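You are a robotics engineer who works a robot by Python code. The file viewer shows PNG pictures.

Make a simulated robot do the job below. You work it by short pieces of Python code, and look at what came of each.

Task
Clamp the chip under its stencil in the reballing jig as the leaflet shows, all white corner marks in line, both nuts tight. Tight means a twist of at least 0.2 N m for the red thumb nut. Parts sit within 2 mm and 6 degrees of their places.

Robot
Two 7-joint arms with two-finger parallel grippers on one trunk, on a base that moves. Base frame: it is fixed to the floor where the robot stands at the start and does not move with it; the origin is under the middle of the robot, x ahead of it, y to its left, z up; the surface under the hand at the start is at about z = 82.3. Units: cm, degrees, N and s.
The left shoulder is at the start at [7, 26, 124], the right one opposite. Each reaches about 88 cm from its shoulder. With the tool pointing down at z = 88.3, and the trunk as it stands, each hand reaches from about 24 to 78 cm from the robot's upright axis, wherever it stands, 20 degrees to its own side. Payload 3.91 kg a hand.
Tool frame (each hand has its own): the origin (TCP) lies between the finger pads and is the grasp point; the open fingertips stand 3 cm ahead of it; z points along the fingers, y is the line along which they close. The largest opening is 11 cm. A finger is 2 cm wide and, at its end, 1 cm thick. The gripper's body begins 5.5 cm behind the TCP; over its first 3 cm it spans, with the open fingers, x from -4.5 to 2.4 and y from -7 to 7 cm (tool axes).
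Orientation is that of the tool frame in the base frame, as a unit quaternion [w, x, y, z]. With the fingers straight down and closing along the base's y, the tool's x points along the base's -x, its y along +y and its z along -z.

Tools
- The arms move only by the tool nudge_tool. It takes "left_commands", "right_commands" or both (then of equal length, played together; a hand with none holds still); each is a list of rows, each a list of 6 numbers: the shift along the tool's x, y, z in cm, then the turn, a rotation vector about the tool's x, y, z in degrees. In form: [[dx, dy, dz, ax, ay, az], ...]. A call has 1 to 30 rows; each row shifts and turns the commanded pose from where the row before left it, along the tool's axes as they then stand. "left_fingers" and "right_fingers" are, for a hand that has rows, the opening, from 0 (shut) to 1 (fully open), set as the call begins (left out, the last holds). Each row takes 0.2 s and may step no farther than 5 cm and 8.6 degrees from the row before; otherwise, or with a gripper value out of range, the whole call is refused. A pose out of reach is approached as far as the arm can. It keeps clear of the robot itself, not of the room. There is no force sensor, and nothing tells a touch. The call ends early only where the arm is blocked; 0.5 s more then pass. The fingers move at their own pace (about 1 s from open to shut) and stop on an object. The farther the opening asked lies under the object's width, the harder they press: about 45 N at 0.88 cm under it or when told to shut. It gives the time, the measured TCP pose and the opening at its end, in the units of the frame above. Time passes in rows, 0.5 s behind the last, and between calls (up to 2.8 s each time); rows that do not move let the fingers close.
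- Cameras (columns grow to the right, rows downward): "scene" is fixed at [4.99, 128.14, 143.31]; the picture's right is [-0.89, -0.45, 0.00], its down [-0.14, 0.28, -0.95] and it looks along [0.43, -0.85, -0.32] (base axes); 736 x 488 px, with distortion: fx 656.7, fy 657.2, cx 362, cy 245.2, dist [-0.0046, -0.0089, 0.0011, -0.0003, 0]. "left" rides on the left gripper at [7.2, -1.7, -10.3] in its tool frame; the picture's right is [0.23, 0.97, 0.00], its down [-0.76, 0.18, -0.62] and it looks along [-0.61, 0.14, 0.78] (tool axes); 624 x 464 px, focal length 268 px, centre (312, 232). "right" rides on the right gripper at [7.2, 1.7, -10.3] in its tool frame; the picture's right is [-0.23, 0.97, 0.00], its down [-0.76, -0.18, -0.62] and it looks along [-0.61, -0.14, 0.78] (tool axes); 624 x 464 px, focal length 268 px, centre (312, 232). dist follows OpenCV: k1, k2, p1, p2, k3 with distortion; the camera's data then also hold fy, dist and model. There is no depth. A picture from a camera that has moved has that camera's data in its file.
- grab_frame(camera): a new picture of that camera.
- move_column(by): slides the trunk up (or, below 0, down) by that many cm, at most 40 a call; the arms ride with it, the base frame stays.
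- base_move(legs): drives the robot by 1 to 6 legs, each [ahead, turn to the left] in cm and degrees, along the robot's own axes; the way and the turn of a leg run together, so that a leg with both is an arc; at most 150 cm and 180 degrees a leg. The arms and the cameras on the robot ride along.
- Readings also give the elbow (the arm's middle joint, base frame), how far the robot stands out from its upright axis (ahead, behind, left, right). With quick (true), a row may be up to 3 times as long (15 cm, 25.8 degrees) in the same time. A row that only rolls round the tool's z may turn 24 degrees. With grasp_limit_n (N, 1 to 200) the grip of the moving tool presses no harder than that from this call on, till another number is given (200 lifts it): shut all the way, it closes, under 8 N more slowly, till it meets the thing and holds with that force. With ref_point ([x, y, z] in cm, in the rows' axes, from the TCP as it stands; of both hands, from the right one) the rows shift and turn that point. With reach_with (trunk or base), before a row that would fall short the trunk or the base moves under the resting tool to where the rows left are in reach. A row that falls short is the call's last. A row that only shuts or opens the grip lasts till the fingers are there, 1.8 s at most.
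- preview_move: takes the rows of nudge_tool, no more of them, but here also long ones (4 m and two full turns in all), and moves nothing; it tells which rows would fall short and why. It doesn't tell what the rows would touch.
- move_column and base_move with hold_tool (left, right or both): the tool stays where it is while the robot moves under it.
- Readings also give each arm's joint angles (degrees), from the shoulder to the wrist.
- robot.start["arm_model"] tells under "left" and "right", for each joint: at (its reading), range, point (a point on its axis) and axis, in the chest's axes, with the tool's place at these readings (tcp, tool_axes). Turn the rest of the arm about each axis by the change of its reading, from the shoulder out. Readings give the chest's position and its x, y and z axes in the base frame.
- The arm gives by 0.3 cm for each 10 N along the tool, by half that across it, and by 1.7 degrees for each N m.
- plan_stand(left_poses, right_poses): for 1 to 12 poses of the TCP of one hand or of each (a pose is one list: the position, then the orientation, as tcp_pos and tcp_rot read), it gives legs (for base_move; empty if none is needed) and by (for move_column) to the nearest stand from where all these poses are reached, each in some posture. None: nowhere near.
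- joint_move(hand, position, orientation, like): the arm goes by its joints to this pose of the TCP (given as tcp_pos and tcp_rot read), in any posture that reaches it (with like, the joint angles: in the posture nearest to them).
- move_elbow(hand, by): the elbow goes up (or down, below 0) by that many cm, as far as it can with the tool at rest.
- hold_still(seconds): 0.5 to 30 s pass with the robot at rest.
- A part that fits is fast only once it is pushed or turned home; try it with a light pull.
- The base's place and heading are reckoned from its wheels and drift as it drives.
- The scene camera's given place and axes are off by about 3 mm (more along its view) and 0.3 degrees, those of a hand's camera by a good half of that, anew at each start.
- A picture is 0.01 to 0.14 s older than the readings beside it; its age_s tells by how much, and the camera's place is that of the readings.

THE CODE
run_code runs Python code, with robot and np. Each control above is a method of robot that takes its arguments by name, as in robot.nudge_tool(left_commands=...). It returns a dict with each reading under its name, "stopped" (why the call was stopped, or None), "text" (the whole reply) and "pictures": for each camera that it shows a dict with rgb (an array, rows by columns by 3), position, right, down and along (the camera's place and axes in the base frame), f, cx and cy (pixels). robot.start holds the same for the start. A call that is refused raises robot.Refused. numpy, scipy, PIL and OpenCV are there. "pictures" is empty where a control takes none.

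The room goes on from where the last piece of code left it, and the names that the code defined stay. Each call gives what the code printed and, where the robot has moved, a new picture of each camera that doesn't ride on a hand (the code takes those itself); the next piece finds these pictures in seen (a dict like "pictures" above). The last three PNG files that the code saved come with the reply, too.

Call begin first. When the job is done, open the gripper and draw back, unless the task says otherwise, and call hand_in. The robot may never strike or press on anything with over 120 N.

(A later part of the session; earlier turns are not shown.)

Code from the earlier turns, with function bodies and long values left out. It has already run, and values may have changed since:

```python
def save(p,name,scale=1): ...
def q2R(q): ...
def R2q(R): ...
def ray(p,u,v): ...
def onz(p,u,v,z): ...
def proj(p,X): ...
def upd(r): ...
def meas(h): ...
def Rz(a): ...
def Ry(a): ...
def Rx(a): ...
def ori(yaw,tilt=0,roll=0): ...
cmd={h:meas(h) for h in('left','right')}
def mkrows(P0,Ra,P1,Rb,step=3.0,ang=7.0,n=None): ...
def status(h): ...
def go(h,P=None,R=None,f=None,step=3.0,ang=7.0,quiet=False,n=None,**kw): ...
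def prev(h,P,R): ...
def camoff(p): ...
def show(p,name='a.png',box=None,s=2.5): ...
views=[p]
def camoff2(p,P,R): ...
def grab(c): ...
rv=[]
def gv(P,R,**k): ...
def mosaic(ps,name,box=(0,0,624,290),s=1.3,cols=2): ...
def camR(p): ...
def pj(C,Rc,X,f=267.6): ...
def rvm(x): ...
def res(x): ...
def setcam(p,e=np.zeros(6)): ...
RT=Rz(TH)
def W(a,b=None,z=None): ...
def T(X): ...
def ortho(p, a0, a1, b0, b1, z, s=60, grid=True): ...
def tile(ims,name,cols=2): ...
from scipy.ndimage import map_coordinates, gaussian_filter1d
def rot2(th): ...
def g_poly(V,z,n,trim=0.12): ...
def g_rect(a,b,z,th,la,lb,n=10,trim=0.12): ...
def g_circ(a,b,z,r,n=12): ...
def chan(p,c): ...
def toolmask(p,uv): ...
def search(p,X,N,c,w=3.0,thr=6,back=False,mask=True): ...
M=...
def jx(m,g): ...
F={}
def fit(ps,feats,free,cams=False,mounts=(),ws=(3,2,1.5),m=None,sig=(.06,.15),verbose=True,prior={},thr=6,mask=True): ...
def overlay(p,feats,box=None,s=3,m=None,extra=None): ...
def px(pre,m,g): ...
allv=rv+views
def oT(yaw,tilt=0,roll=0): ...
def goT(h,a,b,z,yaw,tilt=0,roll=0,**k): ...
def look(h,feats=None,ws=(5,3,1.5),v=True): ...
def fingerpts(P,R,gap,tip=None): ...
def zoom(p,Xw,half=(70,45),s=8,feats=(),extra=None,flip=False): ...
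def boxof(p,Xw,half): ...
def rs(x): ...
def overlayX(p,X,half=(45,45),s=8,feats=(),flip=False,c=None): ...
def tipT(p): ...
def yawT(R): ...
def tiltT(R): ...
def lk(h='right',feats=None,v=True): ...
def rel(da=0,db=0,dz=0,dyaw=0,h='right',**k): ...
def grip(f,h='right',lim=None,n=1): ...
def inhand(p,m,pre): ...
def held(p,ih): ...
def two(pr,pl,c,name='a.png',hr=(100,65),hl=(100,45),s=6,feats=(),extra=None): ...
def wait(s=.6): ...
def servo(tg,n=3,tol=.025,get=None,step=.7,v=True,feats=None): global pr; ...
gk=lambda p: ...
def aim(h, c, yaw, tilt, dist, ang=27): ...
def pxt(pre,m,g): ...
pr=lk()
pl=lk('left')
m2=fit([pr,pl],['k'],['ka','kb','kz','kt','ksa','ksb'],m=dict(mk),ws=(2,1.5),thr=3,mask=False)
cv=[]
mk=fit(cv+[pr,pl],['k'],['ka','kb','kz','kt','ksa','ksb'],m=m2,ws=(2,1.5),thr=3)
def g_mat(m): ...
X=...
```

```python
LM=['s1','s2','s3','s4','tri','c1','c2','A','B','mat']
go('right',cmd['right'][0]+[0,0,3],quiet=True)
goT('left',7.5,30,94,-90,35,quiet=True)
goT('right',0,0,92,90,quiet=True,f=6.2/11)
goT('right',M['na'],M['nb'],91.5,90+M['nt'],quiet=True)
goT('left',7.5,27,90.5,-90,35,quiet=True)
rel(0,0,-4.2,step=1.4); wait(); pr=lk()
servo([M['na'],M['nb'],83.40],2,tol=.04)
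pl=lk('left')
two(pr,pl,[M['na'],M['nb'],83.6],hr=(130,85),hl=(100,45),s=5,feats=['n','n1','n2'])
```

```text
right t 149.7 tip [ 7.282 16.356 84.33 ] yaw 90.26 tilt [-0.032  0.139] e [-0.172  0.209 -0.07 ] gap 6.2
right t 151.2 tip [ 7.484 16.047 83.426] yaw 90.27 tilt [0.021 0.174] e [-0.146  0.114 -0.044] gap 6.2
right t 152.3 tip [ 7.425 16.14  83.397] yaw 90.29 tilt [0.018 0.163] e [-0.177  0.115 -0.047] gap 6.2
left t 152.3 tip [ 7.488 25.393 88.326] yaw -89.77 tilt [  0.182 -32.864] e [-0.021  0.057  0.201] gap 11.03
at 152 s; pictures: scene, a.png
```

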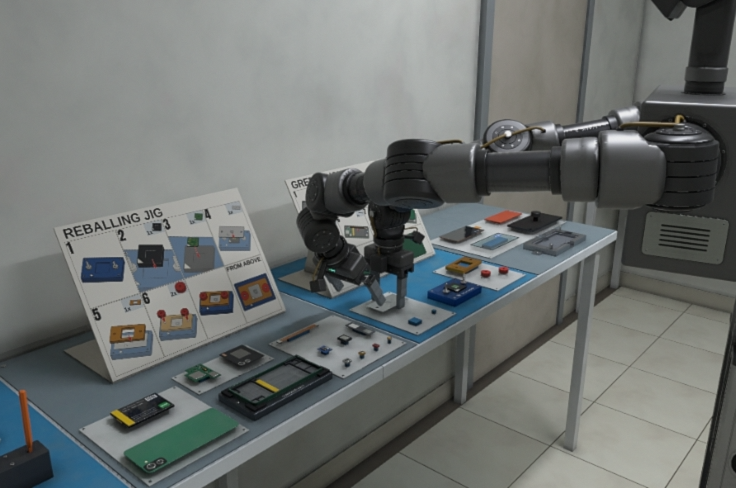

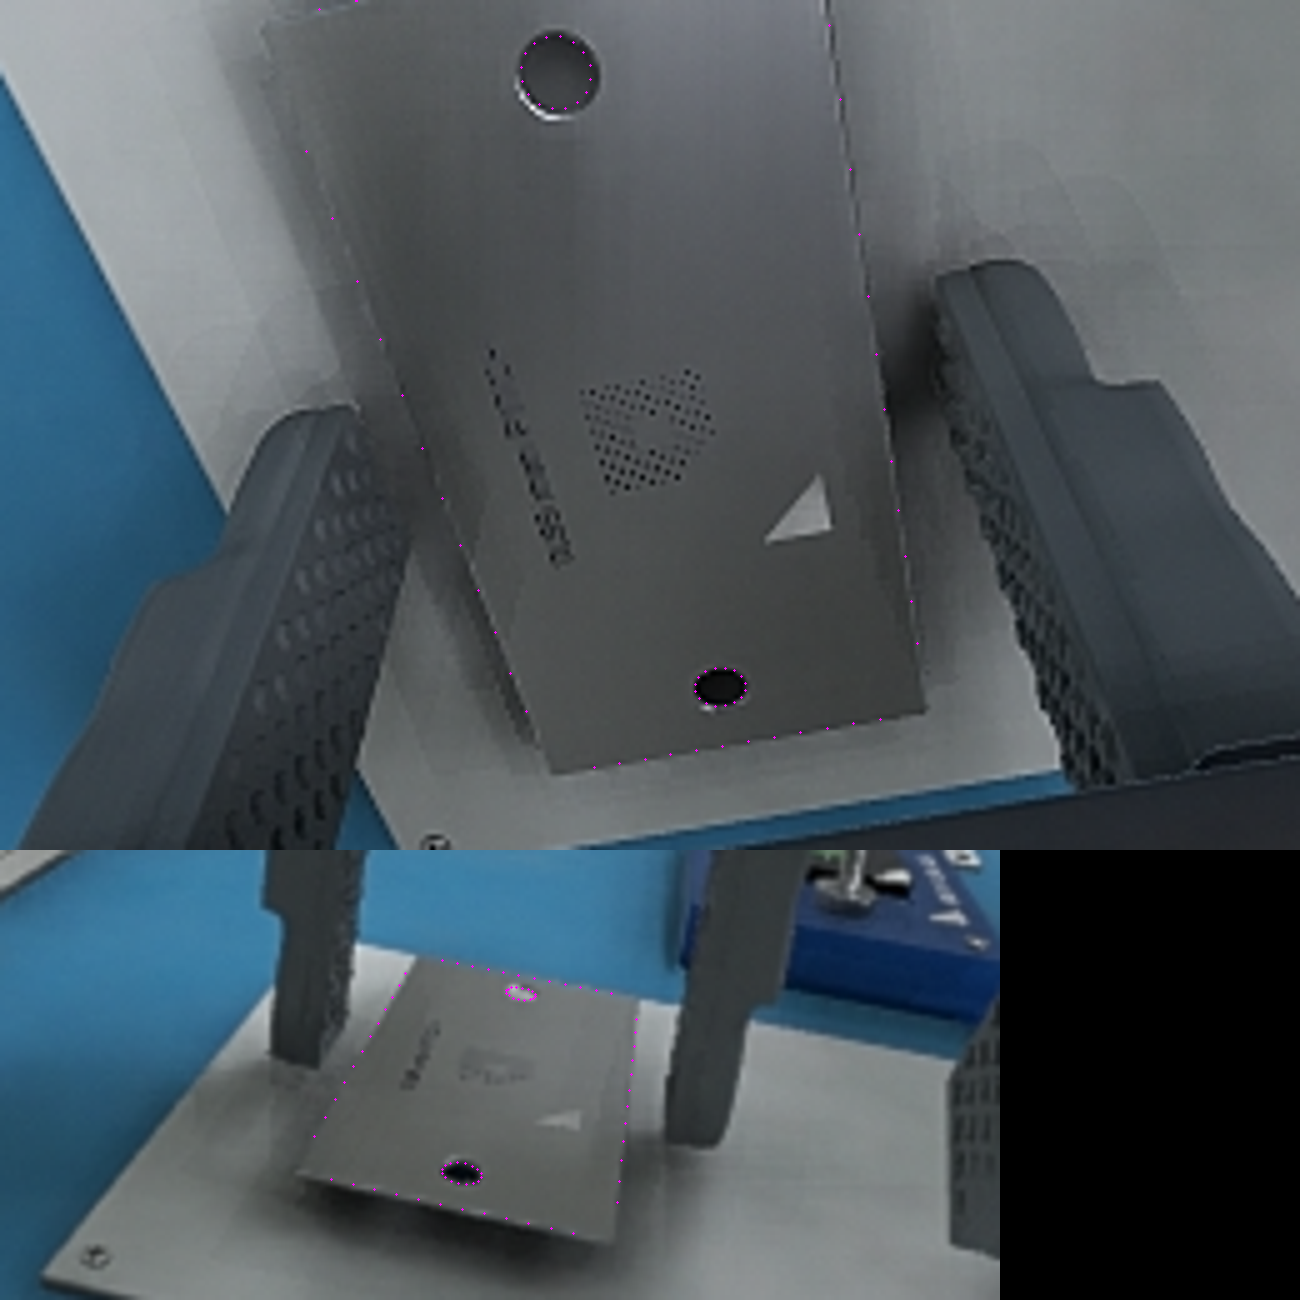

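```python
rel(.02,0,-.05); grip(0,lim=10); wait(); pr=lk()
rel(0,0,1.2,step=.4); wait(); pr=lk(); pl=lk('left')
F['n']=(lambda m: pxt('n',m,g_rect(0,0,0,0,m['nla'],m['nlb'],12)),'-L',0)
F['nR']=(lambda m: pxt('n',m,g_rect(0,0,0,0,m['nla'],m['nlb'],12)),'O',0)
F['n1']=(lambda m: pxt('n',m,g_circ(0,m['ns'],0,m['nr'],16)),'-L',0)
F['n2']=(lambda m: pxt('n',m,g_circ(0,-m['ns'],0,m['nr'],16)),'-L',0)
F['n1b']=(lambda m: pxt('n',m,g_circ(0,m['ns'],0,m['nr'],16)),'L',0)
F['n2b']=(lambda m: pxt('n',m,g_circ(0,-m['ns'],0,m['nr'],16)),'L',0)
M.update(nr=.35,nsa=0,nsb=0)
X=tipT(pr); mn=dict(M); mn.update(na=X[0],nb=X[1],nz=X[2]+.26)
two(pr,pl,X,hr=(130,100),hl=(100,45),s=5,extra=W(np.vstack([F[k][0](mn)[0] for k in('n','n1','n2')])))
```

```text
grip right gap 4.94 t 153.9 None
right t 154.5 tip [ 7.462 16.15  83.247] yaw 90.29 tilt [0.041 0.178] e [-0.161  0.124 -0.148] gap 4.92
right t 156.1 tip [ 7.521 16.191 84.544] yaw 90.27 tilt [-0.022  0.127] e [-0.099  0.167 -0.05 ] gap 4.92
left t 156.1 tip [ 7.485 25.395 88.331] yaw -89.76 tilt [  0.21  -32.875] e [-0.025  0.059  0.206] gap 11.03
at 156 s; pictures: scene, a.png
```

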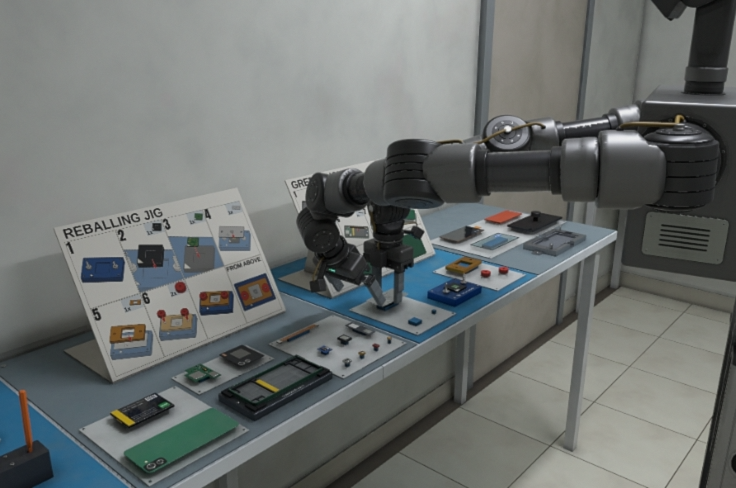

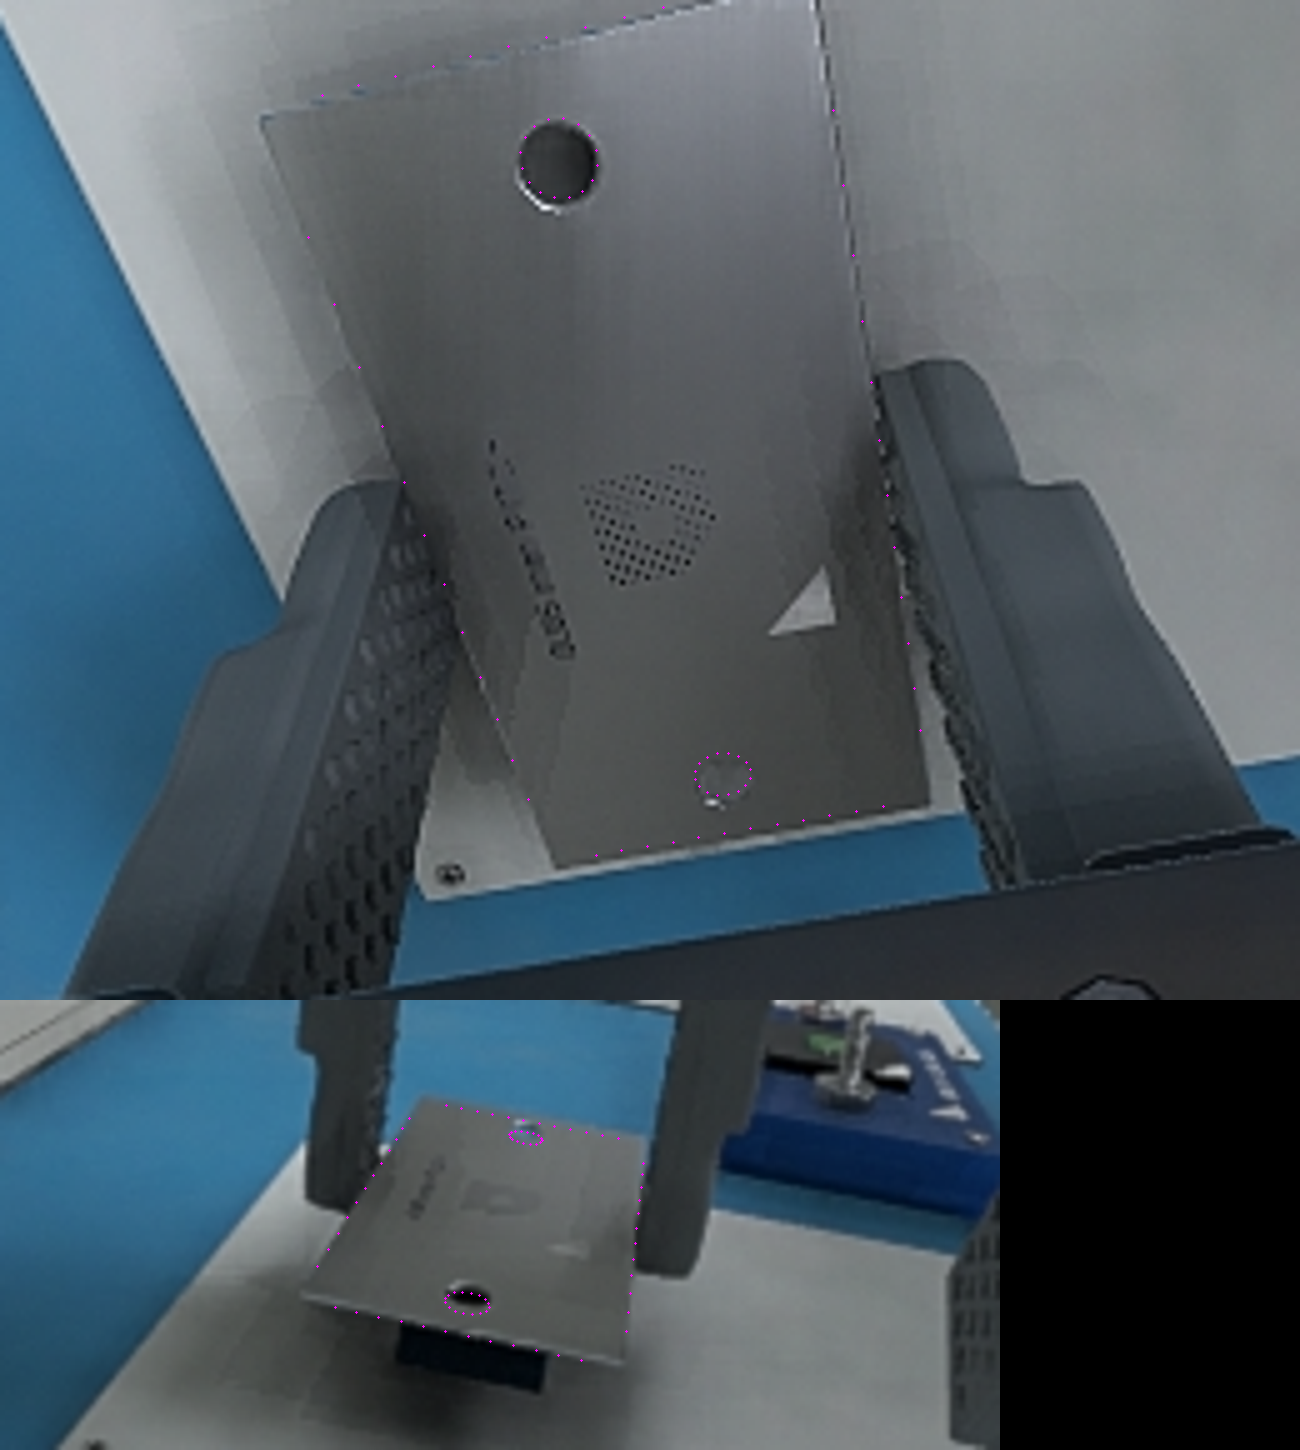

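```python
inn=(np.array([0.01,0,2.54]),-90.13)
rel(0,0,3.8,step=1)
SC=np.array([-.017,-.077])
goT('right',SC[0],SC[1],91.2,90+.11,step=2,quiet=True)
goT('left',1.0,12,91,-90,35,quiet=True)
rel(0,0,-1.2,step=.6); wait(); pr=lk(); pl=lk('left')
def fitn(free=('na','nb','nz','nt','nsa','nsb'),ps=None,ws=(2,1.5)):
    X,t=held(pr,inn); m=dict(M); m.update(na=X[0],nb=X[1],nz=X[2],nt=t); print('pred',X,t)
    return fit(ps or [pr,pl],['nR'],list(free),m=m,ws=ws,thr=4)
mn=fitn(('na','nb','nz','nt','nsa','nsb','nlb','nla'))
print(inhand(pr,mn,'n'))
two(pr,pl,[0,0,87],hr=(130,110),hl=(100,55),s=5,extra=W(np.vstack([F[k][0](mn)[0] for k in('n','n1','n2')])))
```

```text
right t 162.7 tip [-0.105 -0.029 87.021] yaw 90.27 tilt [-0.09   0.146] e [-0.084  0.04  -0.079] gap 4.92
left t 162.7 tip [ 1.002 10.255 88.839] yaw -89.77 tilt [  0.18  -32.861] e [-0.007 -0.082  0.214] gap 11.03
pred [-0.105 -0.04  87.381] 0.1447360692493902
{'nR': (30, 0.09)}
na=-0.110(0.036) nb=0.098(0.244) nz=87.481(0.258) nt=0.285(0.180) nsa=-0.022(0.014) nsb=-0.002(0.014) nlb=9.885(0.586) nla=4.993(0.115)
(array([-0.129,  0.005,  2.441]), np.float64(-89.98956983078571))
at 163 s; pictures: scene, a.png
```

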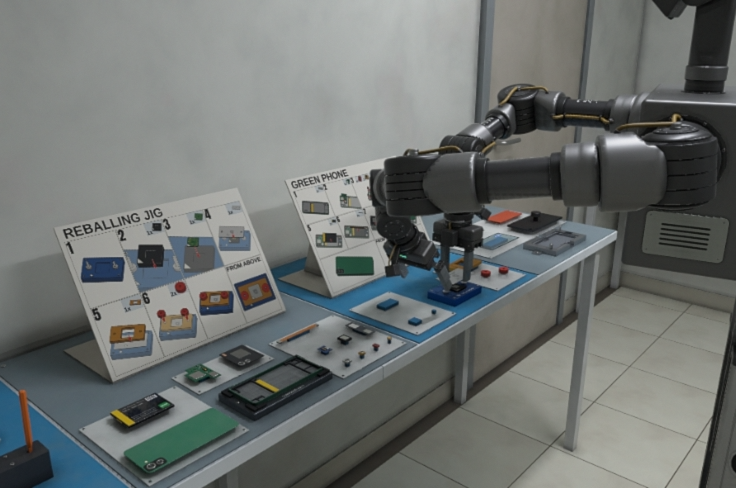

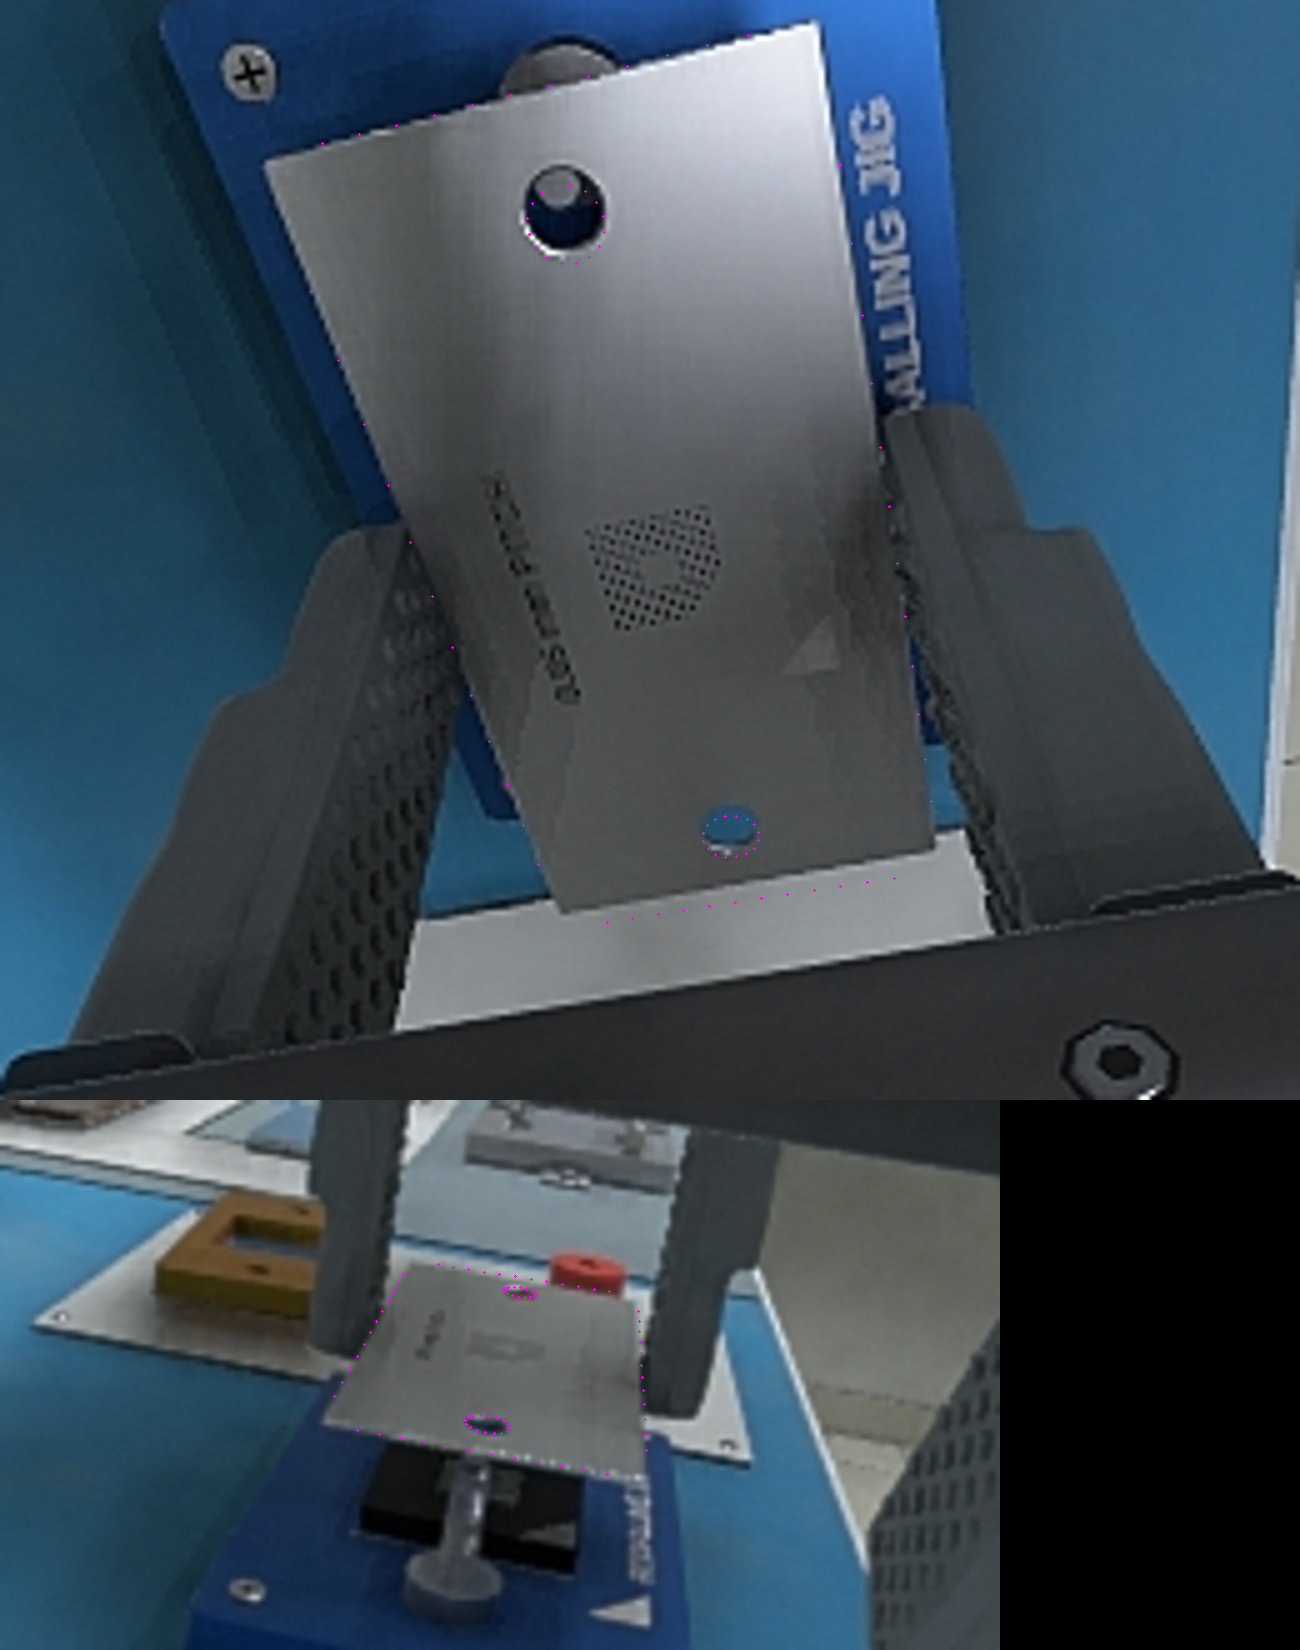

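```python
def search(p,X,N,c,w=3.0,thr=6,back=False,mask=True):
    Xw=W(X); Nw=N@RT.T; Tw=np.cross([0,0,1],Nw)
    uv=pj(p['C'],p['Rc'],Xw); t=pj(p['C'],p['Rc'],Xw+.01*Tw)-uv; t/=np.linalg.norm(t,axis=1)[:,None]
    n=np.c_[t[:,1],-t[:,0]]; n*=np.sign(((pj(p['C'],p['Rc'],Xw+.01*Nw)-uv)*n).sum(1))[:,None]
    ok=((Xw-p['C'])@p['Rc'][:,2]>2)&(toolmask(p,uv) if mask else (uv[:,0]>4)&(uv[:,0]<620)&(uv[:,1]>4))
    if back: ok&=(((p['C']-Xw)*Nw).sum(1)*back<0)
    s=np.arange(-w-1.5,w+1.51,.25)
    def gr(I):
        prof=0
        for k in(-1,-.5,0,.5,1):
            q=uv[:,None,:]+s[None,:,None]*n[:,None,:]+k*t[:,None,:]-.5
            prof=prof+map_coordinates(I,[q[...,1],q[...,0]],order=1,mode='nearest')/5
        return -gaussian_filter1d(prof,2.4,axis=1,order=1)*4
    g=np.sqrt(sum(gr(p['rgb'][...,k].astype(float))**2 for k in range(3))/2) if c=='ABS' else gr(chan(p,c))
    gi=g.copy(); gi[:,np.abs(s)>w]=-1e9
    j=gi.argmax(1); r=np.arange(len(j)); g0,g1,g2=g[r,j-1],g[r,j],g[r,j+1]
    ok&=(g1>thr)&(g1>=g0)&(g1>=g2)
    d=s[j]+.25*np.clip(.5*(g0-g2)/np.minimum(g0-2*g1+g2,-1e-6),-1,1)
    idx=np.where(ok)[0]
    return idx,(uv+n*d[:,None])[idx],n[idx]
F['nA']=(lambda m: pxt('n',m,g_rect(0,0,0,0,m['nla'],m['nlb'],16,.05)),'ABS',0)
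F['n1A']=(F['n1'][0],'ABS',0); F['n2A']=(F['n2'][0],'ABS',0)
def fitn(free=('na','nb','nz','nt','nsa','nsb'),ps=None,ws=(2,1.5),feats=('nA','n1A','n2A')):
    X,t=held(pr,inn); m=dict(M); m.update(na=X[0],nb=X[1],nz=X[2],nt=t); print('pred',X,t)
    return fit(ps or [pr,pl],list(feats),list(free),m=m,ws=ws,thr=5)
mn=fitn(('na','nb','nz','nt','nsa','nsb','nlb','nla','nr'))
print(inhand(pr,mn,'n'))
two(pr,pl,[0,0,87],hr=(130,110),hl=(100,55),s=5,extra=W(np.vstack([F[k][0](mn)[0] for k in('n','n1','n2')])))
```

```text
pred [-0.105 -0.04  87.381] 0.1447360692493902
{'nA': (108, 0.16), 'n1A': (32, 0.25), 'n2A': (25, 0.37)}
na=-0.106(0.006) nb=0.011(0.006) nz=87.395(0.008) nt=0.221(0.085) nsa=-0.004(0.005) nsb=-0.009(0.002) nlb=9.661(0.013) nla=4.994(0.014) nr=0.339(0.007)
(array([-0.041,  0.001,  2.527]), np.float64(-90.05398926348096))
at 163 s; pictures: a.png
```

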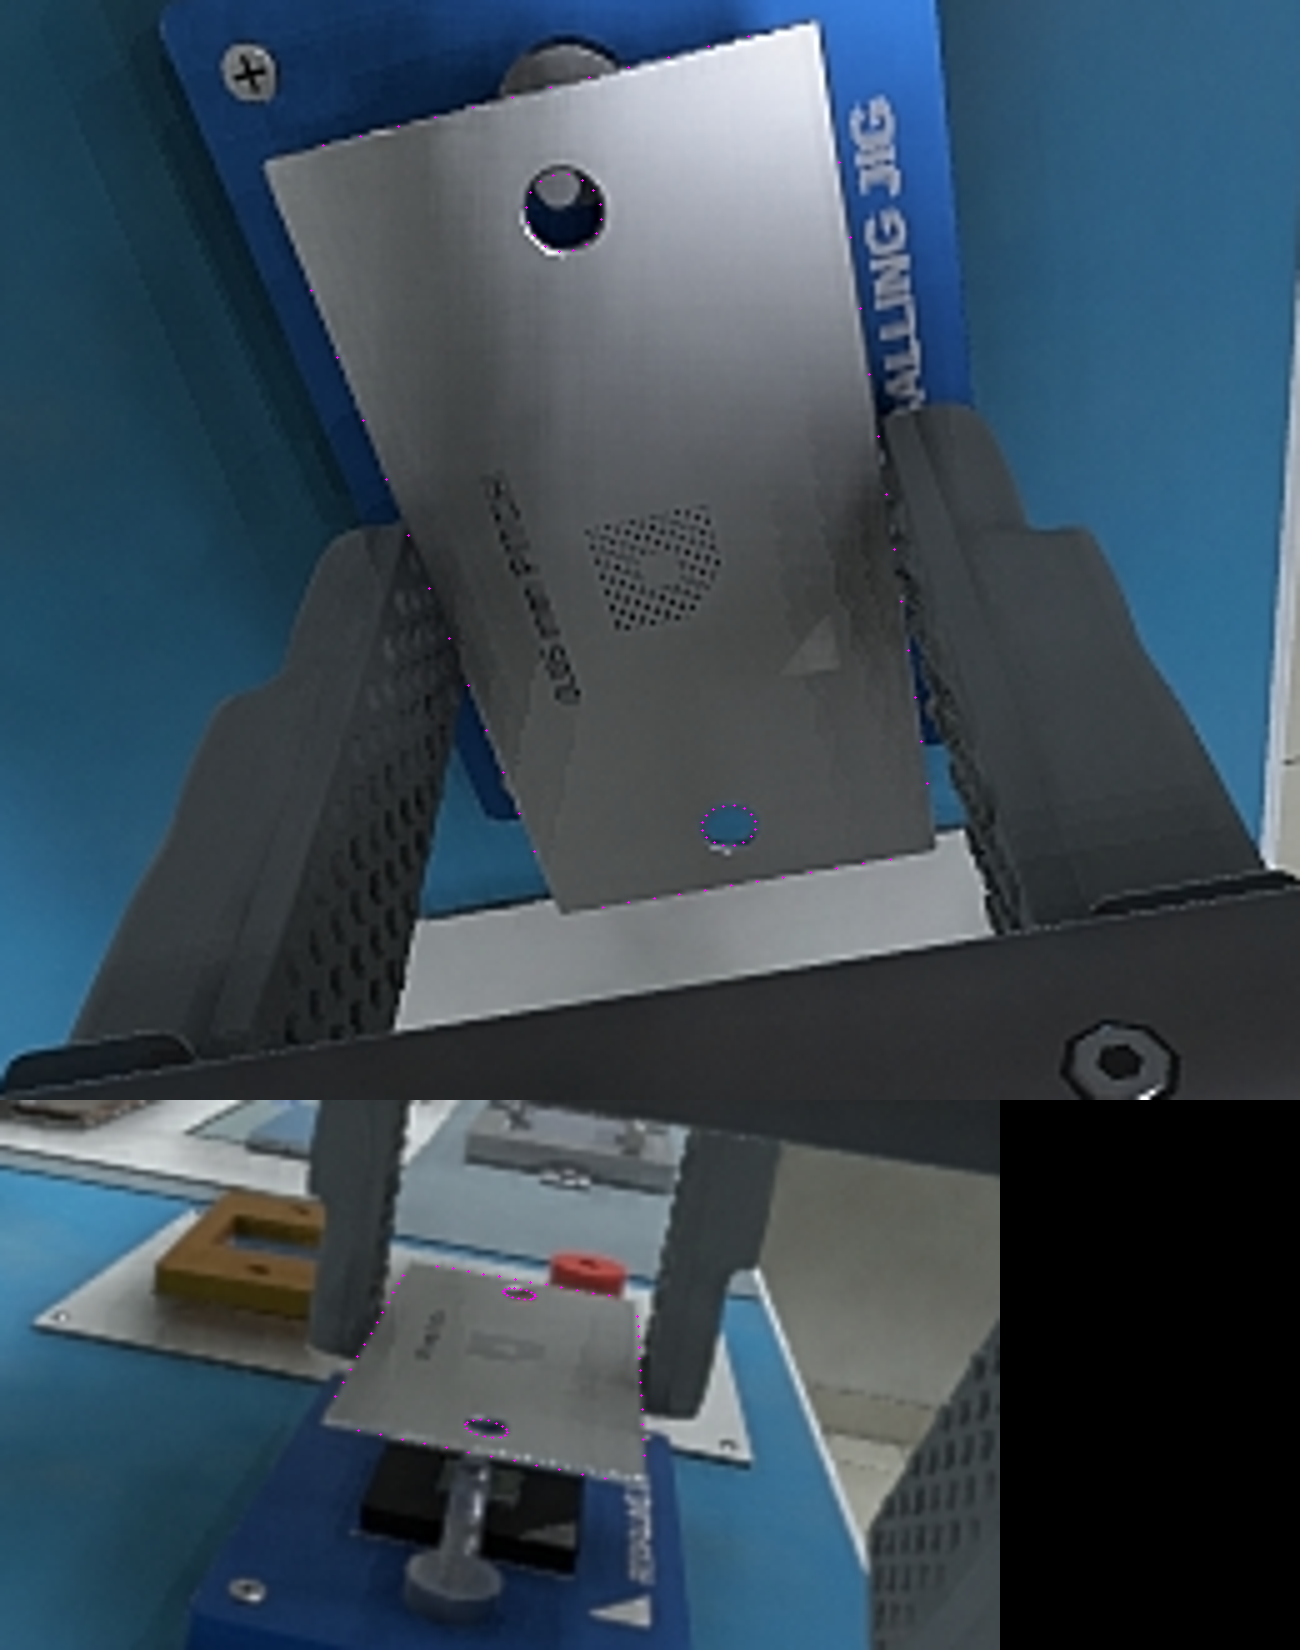

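```python
inn=(np.array([-0.025,0,2.53]),-90.08)
gn=lambda p: held(p,inn)[0]
rel(dyaw=-.05)
X=gn(pr); rel(SC[0]-X[0],SC[1]-X[1],87.08-X[2]); wait(); pr=lk(); print(gn(pr))
for i in range(3):
    X=gn(pr); d=SC-X[:2]
    if np.abs(d).max()<.035: break
    rel(d[0]*.7,d[1]*.7,(87.05-X[2])*.5); wait(); pr=lk(); print(gn(pr))
pl=lk('left')
def holes(z,name='a.png',s=10):
    tile([zoom(p,W(0,b_,z),(30,30),s,flip=p['hand']=='left') for p in(pr,pl) for b_ in(-3.88,3.73)],name,2)
holes(86.9)
```

```text
right t 164.1 tip [-0.017 -0.11  86.679] yaw 90.31 tilt [-0.057  0.156] e [-0.085  0.031 -0.11 ] gap 4.92
[-0.017 -0.086 87.049]
left t 164.1 tip [ 1.004 10.253 88.838] yaw -89.77 tilt [  0.176 -32.864] e [-0.005 -0.084  0.213] gap 11.03
at 164 s; pictures: scene, a.png
```

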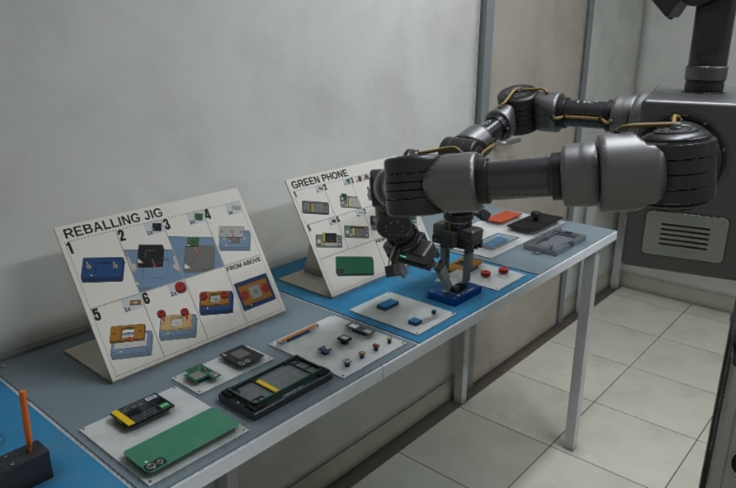

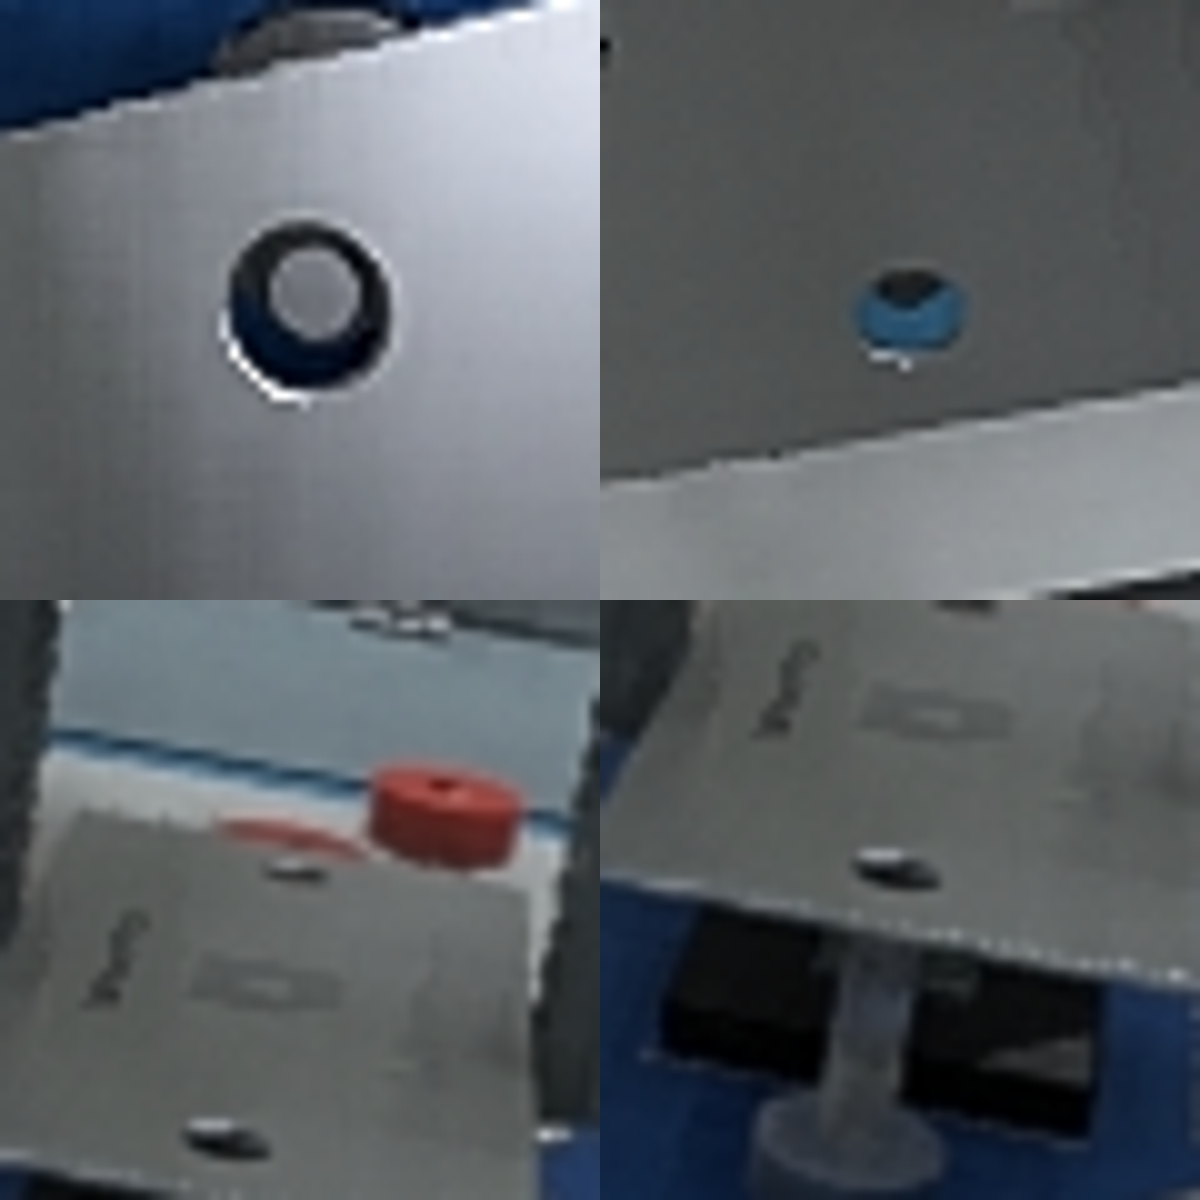

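```python
rel(0,0,-.55,step=.14); wait(); pr=lk(); pl=lk('left'); mn=fitn(); holes(86.6)
```

```text
right t 165.7 tip [ 0.031 -0.137 86.181] yaw 90.31 tilt [-0.068  0.171] e [-0.036  0.003 -0.058] gap 4.92
left t 165.7 tip [ 1.002 10.253 88.841] yaw -89.77 tilt [  0.182 -32.857] e [-0.007 -0.084  0.217] gap 11.03
pred [ 0.032 -0.113 86.551] 0.22924064977372893
{'nA': (107, 0.22), 'n1A': (28, 0.3), 'n2A': (28, 0.61)}
na=0.025(0.006) nb=-0.116(0.005) nz=86.571(0.009) nt=0.205(0.087) nsa=0.003(0.007) nsb=-0.003(0.002)
at 166 s; pictures: scene, a.png
```

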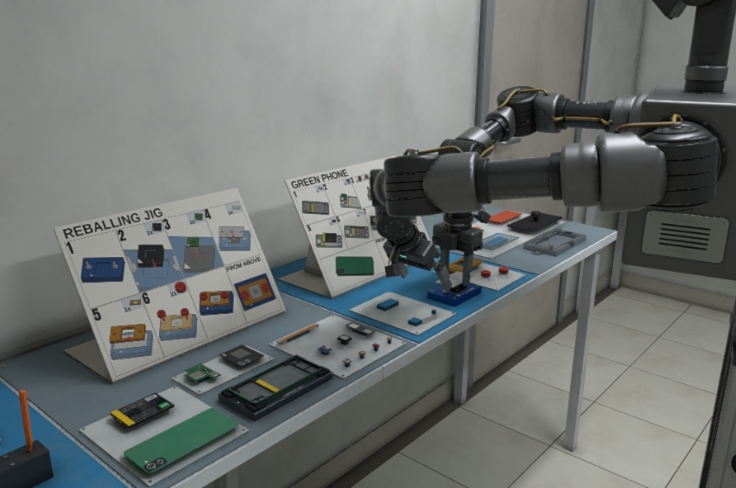

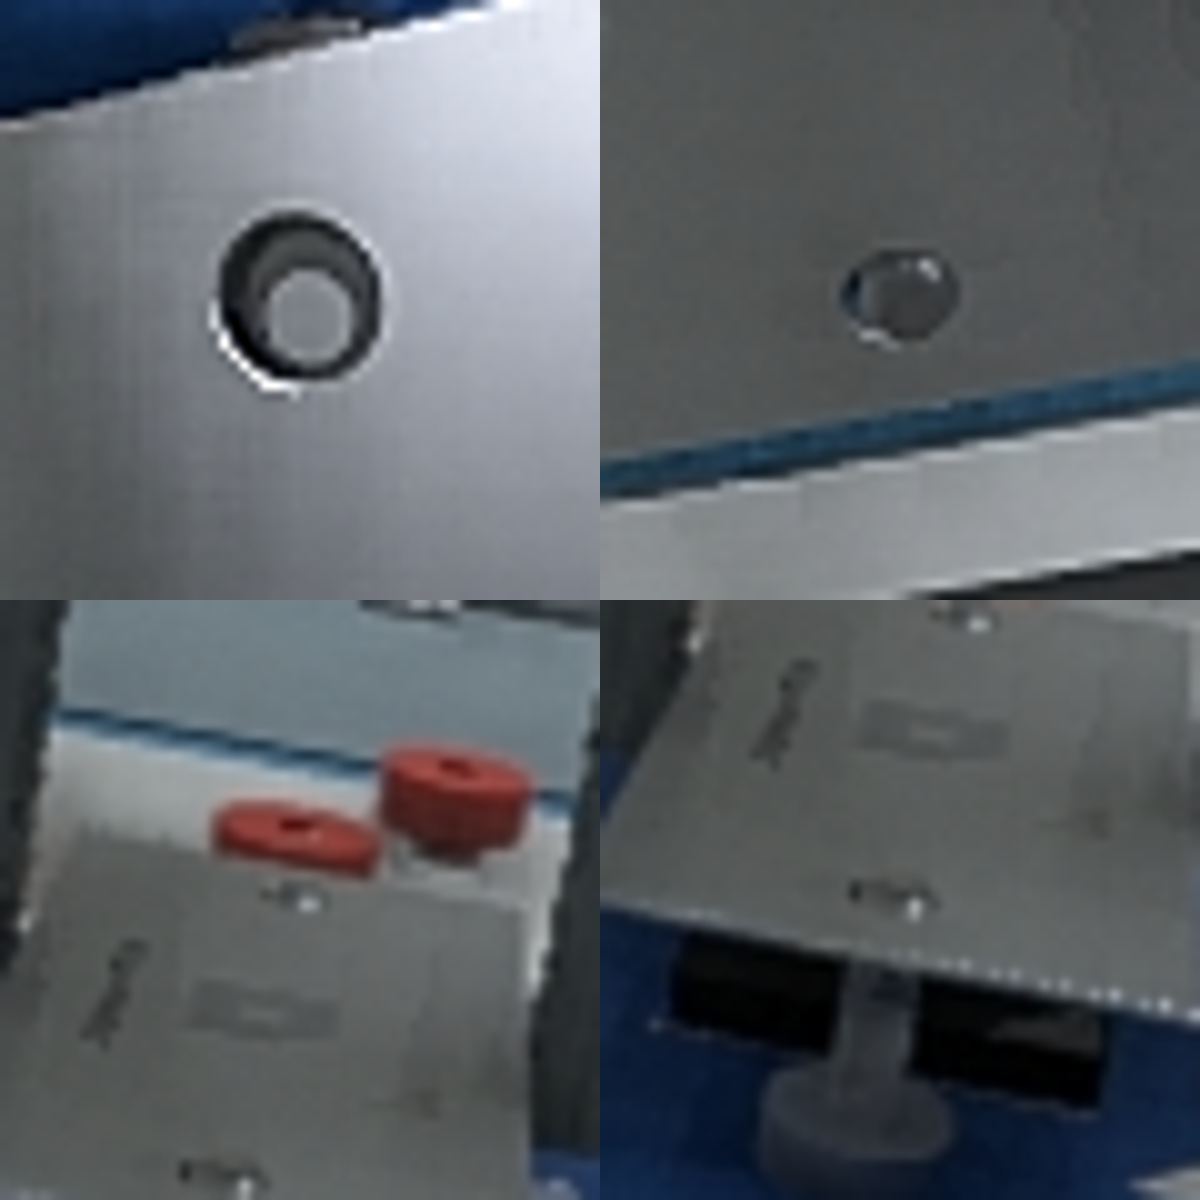

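```python
rel(-.04,.03,-.8,step=.2); wait(); pr=lk(); pl=lk('left'); mn=fitn()
X=gn(pr)
if abs(mn['nz']-X[2])<.08 and abs(mn['nsb'])<.02:
    rel((SC[0]-X[0])*.6,(SC[1]-X[1])*.6,84.95-X[2],step=.2); wait(); pr=lk(); pl=lk('left'); mn=fitn()
two(pr,pl,[0,0,85],hr=(130,110),hl=(100,55),s=5)
```

```text
right t 167.6 tip [-0.033 -0.112 85.368] yaw 90.31 tilt [-0.049  0.139] e [-0.061 -0.    -0.071] gap 4.92
left t 167.6 tip [ 1.008 10.257 88.843] yaw -89.78 tilt [  0.153 -32.865] e [-0.    -0.079  0.218] gap 11.03
pred [-0.033 -0.088 85.738] 0.22877277518706762
{'nA': (105, 0.24), 'n1A': (27, 0.61), 'n2A': (24, 0.57)}
na=-0.031(0.006) nb=-0.097(0.006) nz=85.755(0.009) nt=0.174(0.091) nsa=-0.002(0.006) nsb=-0.006(0.002)
right t 169.3 tip [-0.021 -0.059 84.533] yaw 90.35 tilt [-0.013  0.061] e [-0.061  0.05  -0.118] gap 4.92
left t 169.3 tip [ 1.006 10.256 88.842] yaw -89.78 tilt [  0.154 -32.857] e [-0.002 -0.081  0.217] gap 11.03
pred [-0.021 -0.035 84.903] 0.26629134620117156
{'nA': (109, 0.16), 'n1A': (23, 0.36), 'n2A': (26, 0.72)}
na=-0.016(0.007) nb=-0.032(0.005) nz=84.901(0.008) nt=0.236(0.095) nsa=-0.003(0.006) nsb=-0.006(0.002)
at 169 s; pictures: scene, a.png
```

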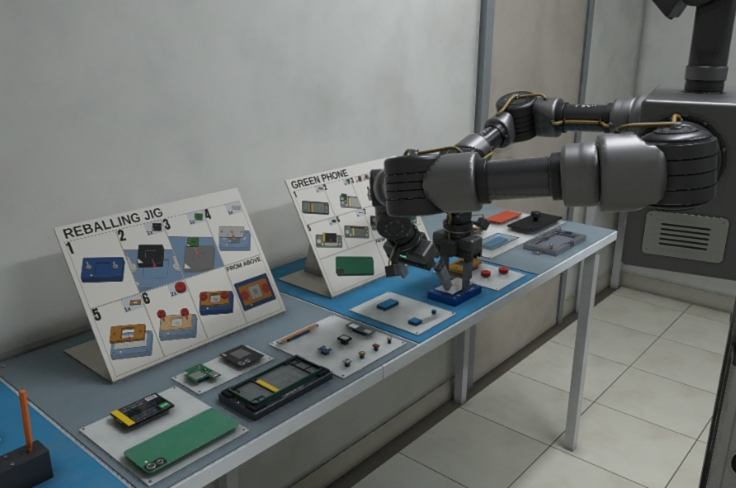

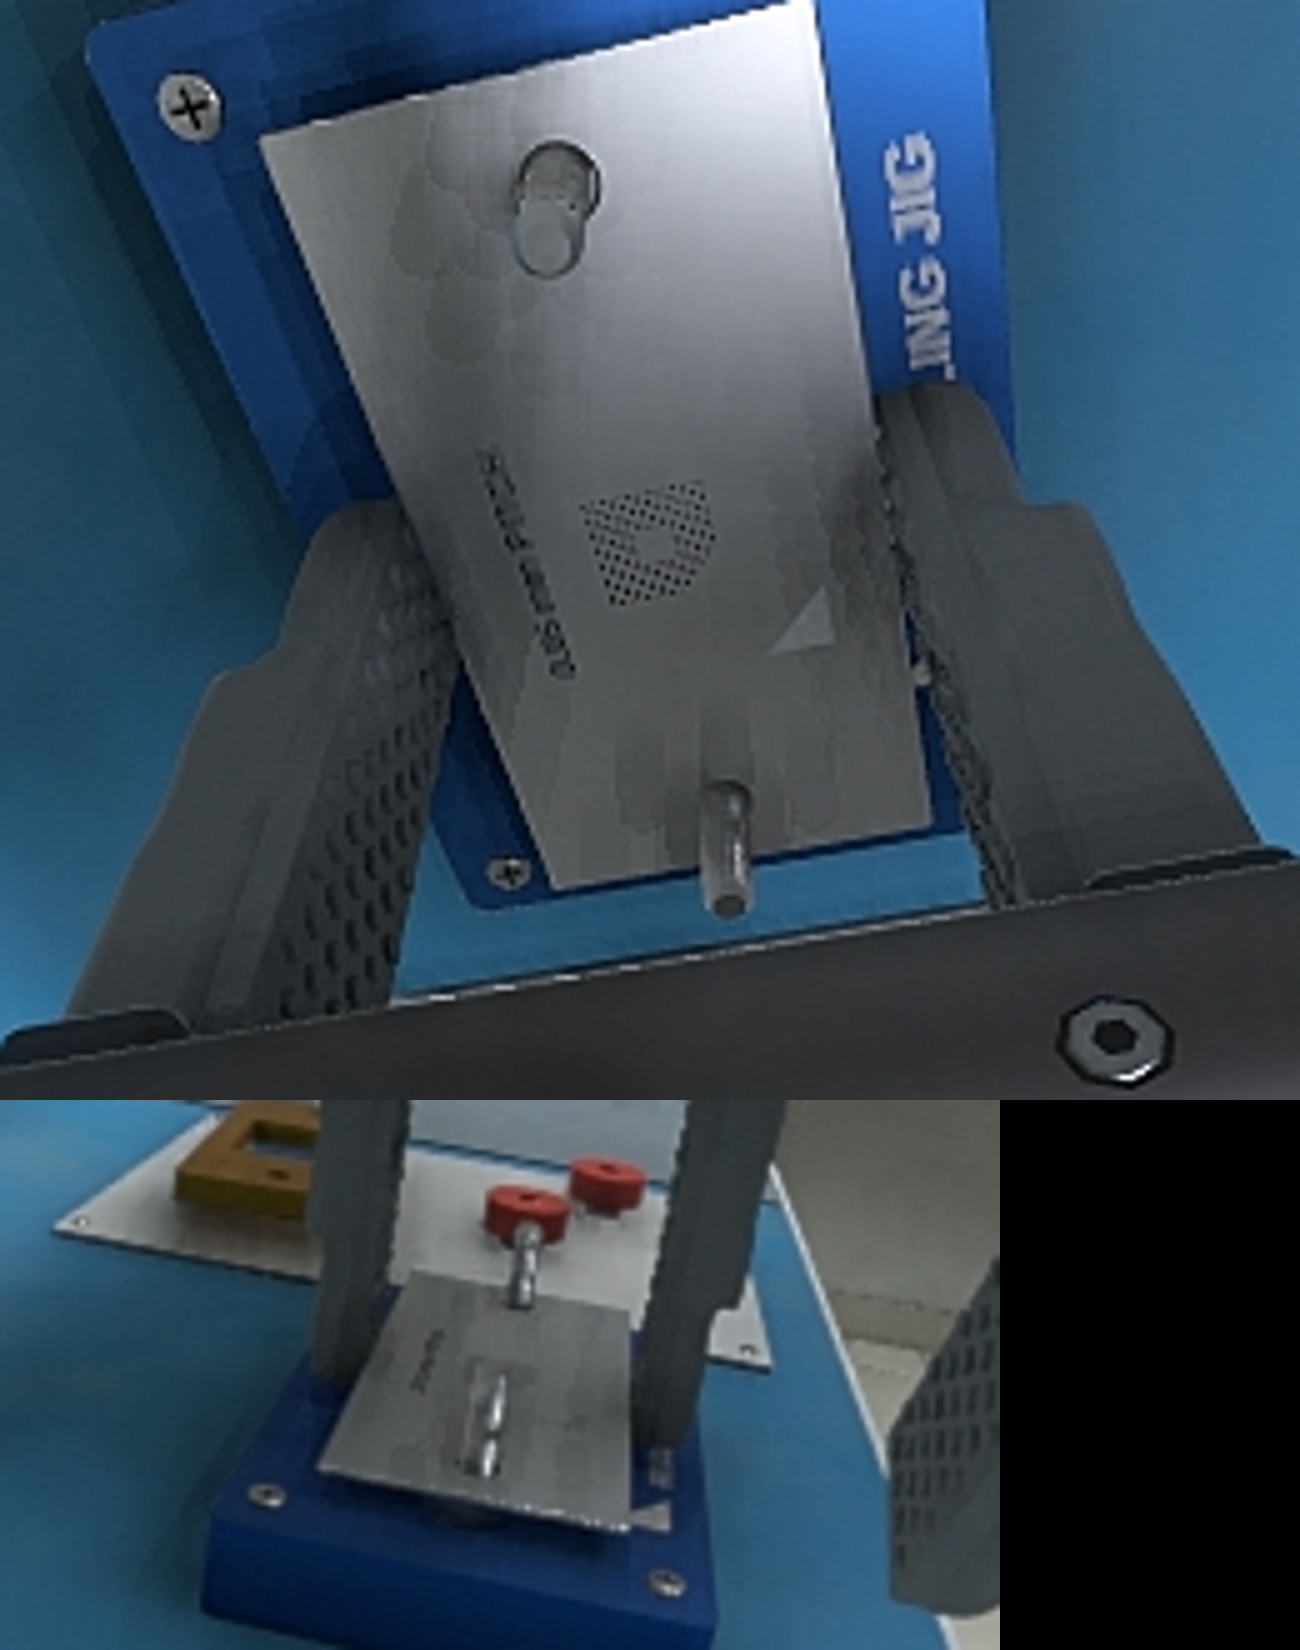

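```python
rel(0,-.02,-.06); wait(); pr=lk(); print(gn(pr))
grip(6.0/11); wait(); pa=lk()
rel(0,0,1.0,step=.5); grip(8.5/11); rel(0,0,3,step=1); wait()
LM=['s1','s2','s3','s4','tri','A','B','mat']
pr=lk(); pl=lk('left')
mn.update(nz=84.8); mn=fit([pa,pr,pl],['nA'],['na','nb','nz','nt','nsa','nsb'],m=mn,ws=(2,1.5),thr=5)
two(pr,pl,[0,0,85],hr=(130,100),hl=(100,55),s=5)
```

```text
right t 170.2 tip [ 0.011 -0.057 84.506] yaw 90.30 tilt [-0.003  0.115] e [-0.029  0.069 -0.085] gap 4.92
[ 0.011 -0.033 84.876]
grip right gap 6.01 t 171.2 None
right t 171.8 tip [ 0.028 -0.055 84.503] yaw 90.32 tilt [0.021 0.172] e [-0.013  0.069 -0.087] gap 6.01
grip right gap 8.52 t 173.6 None
right t 175.3 tip [-0.035 -0.08  88.452] yaw 90.23 tilt [-0.078  0.123] e [-0.071  0.046 -0.139] gap 8.52
left t 175.3 tip [ 1.002 10.256 88.847] yaw -89.77 tilt [  0.167 -32.866] e [-0.007 -0.081  0.223] gap 11.03
{'nA': (189, 0.13)}
na=0.037(0.005) nb=-0.016(0.005) nz=84.765(0.009) nt=0.329(0.077) nsa=-0.004(0.005) nsb=0.000(0.002)
at 175 s; pictures: scene, a.png
```

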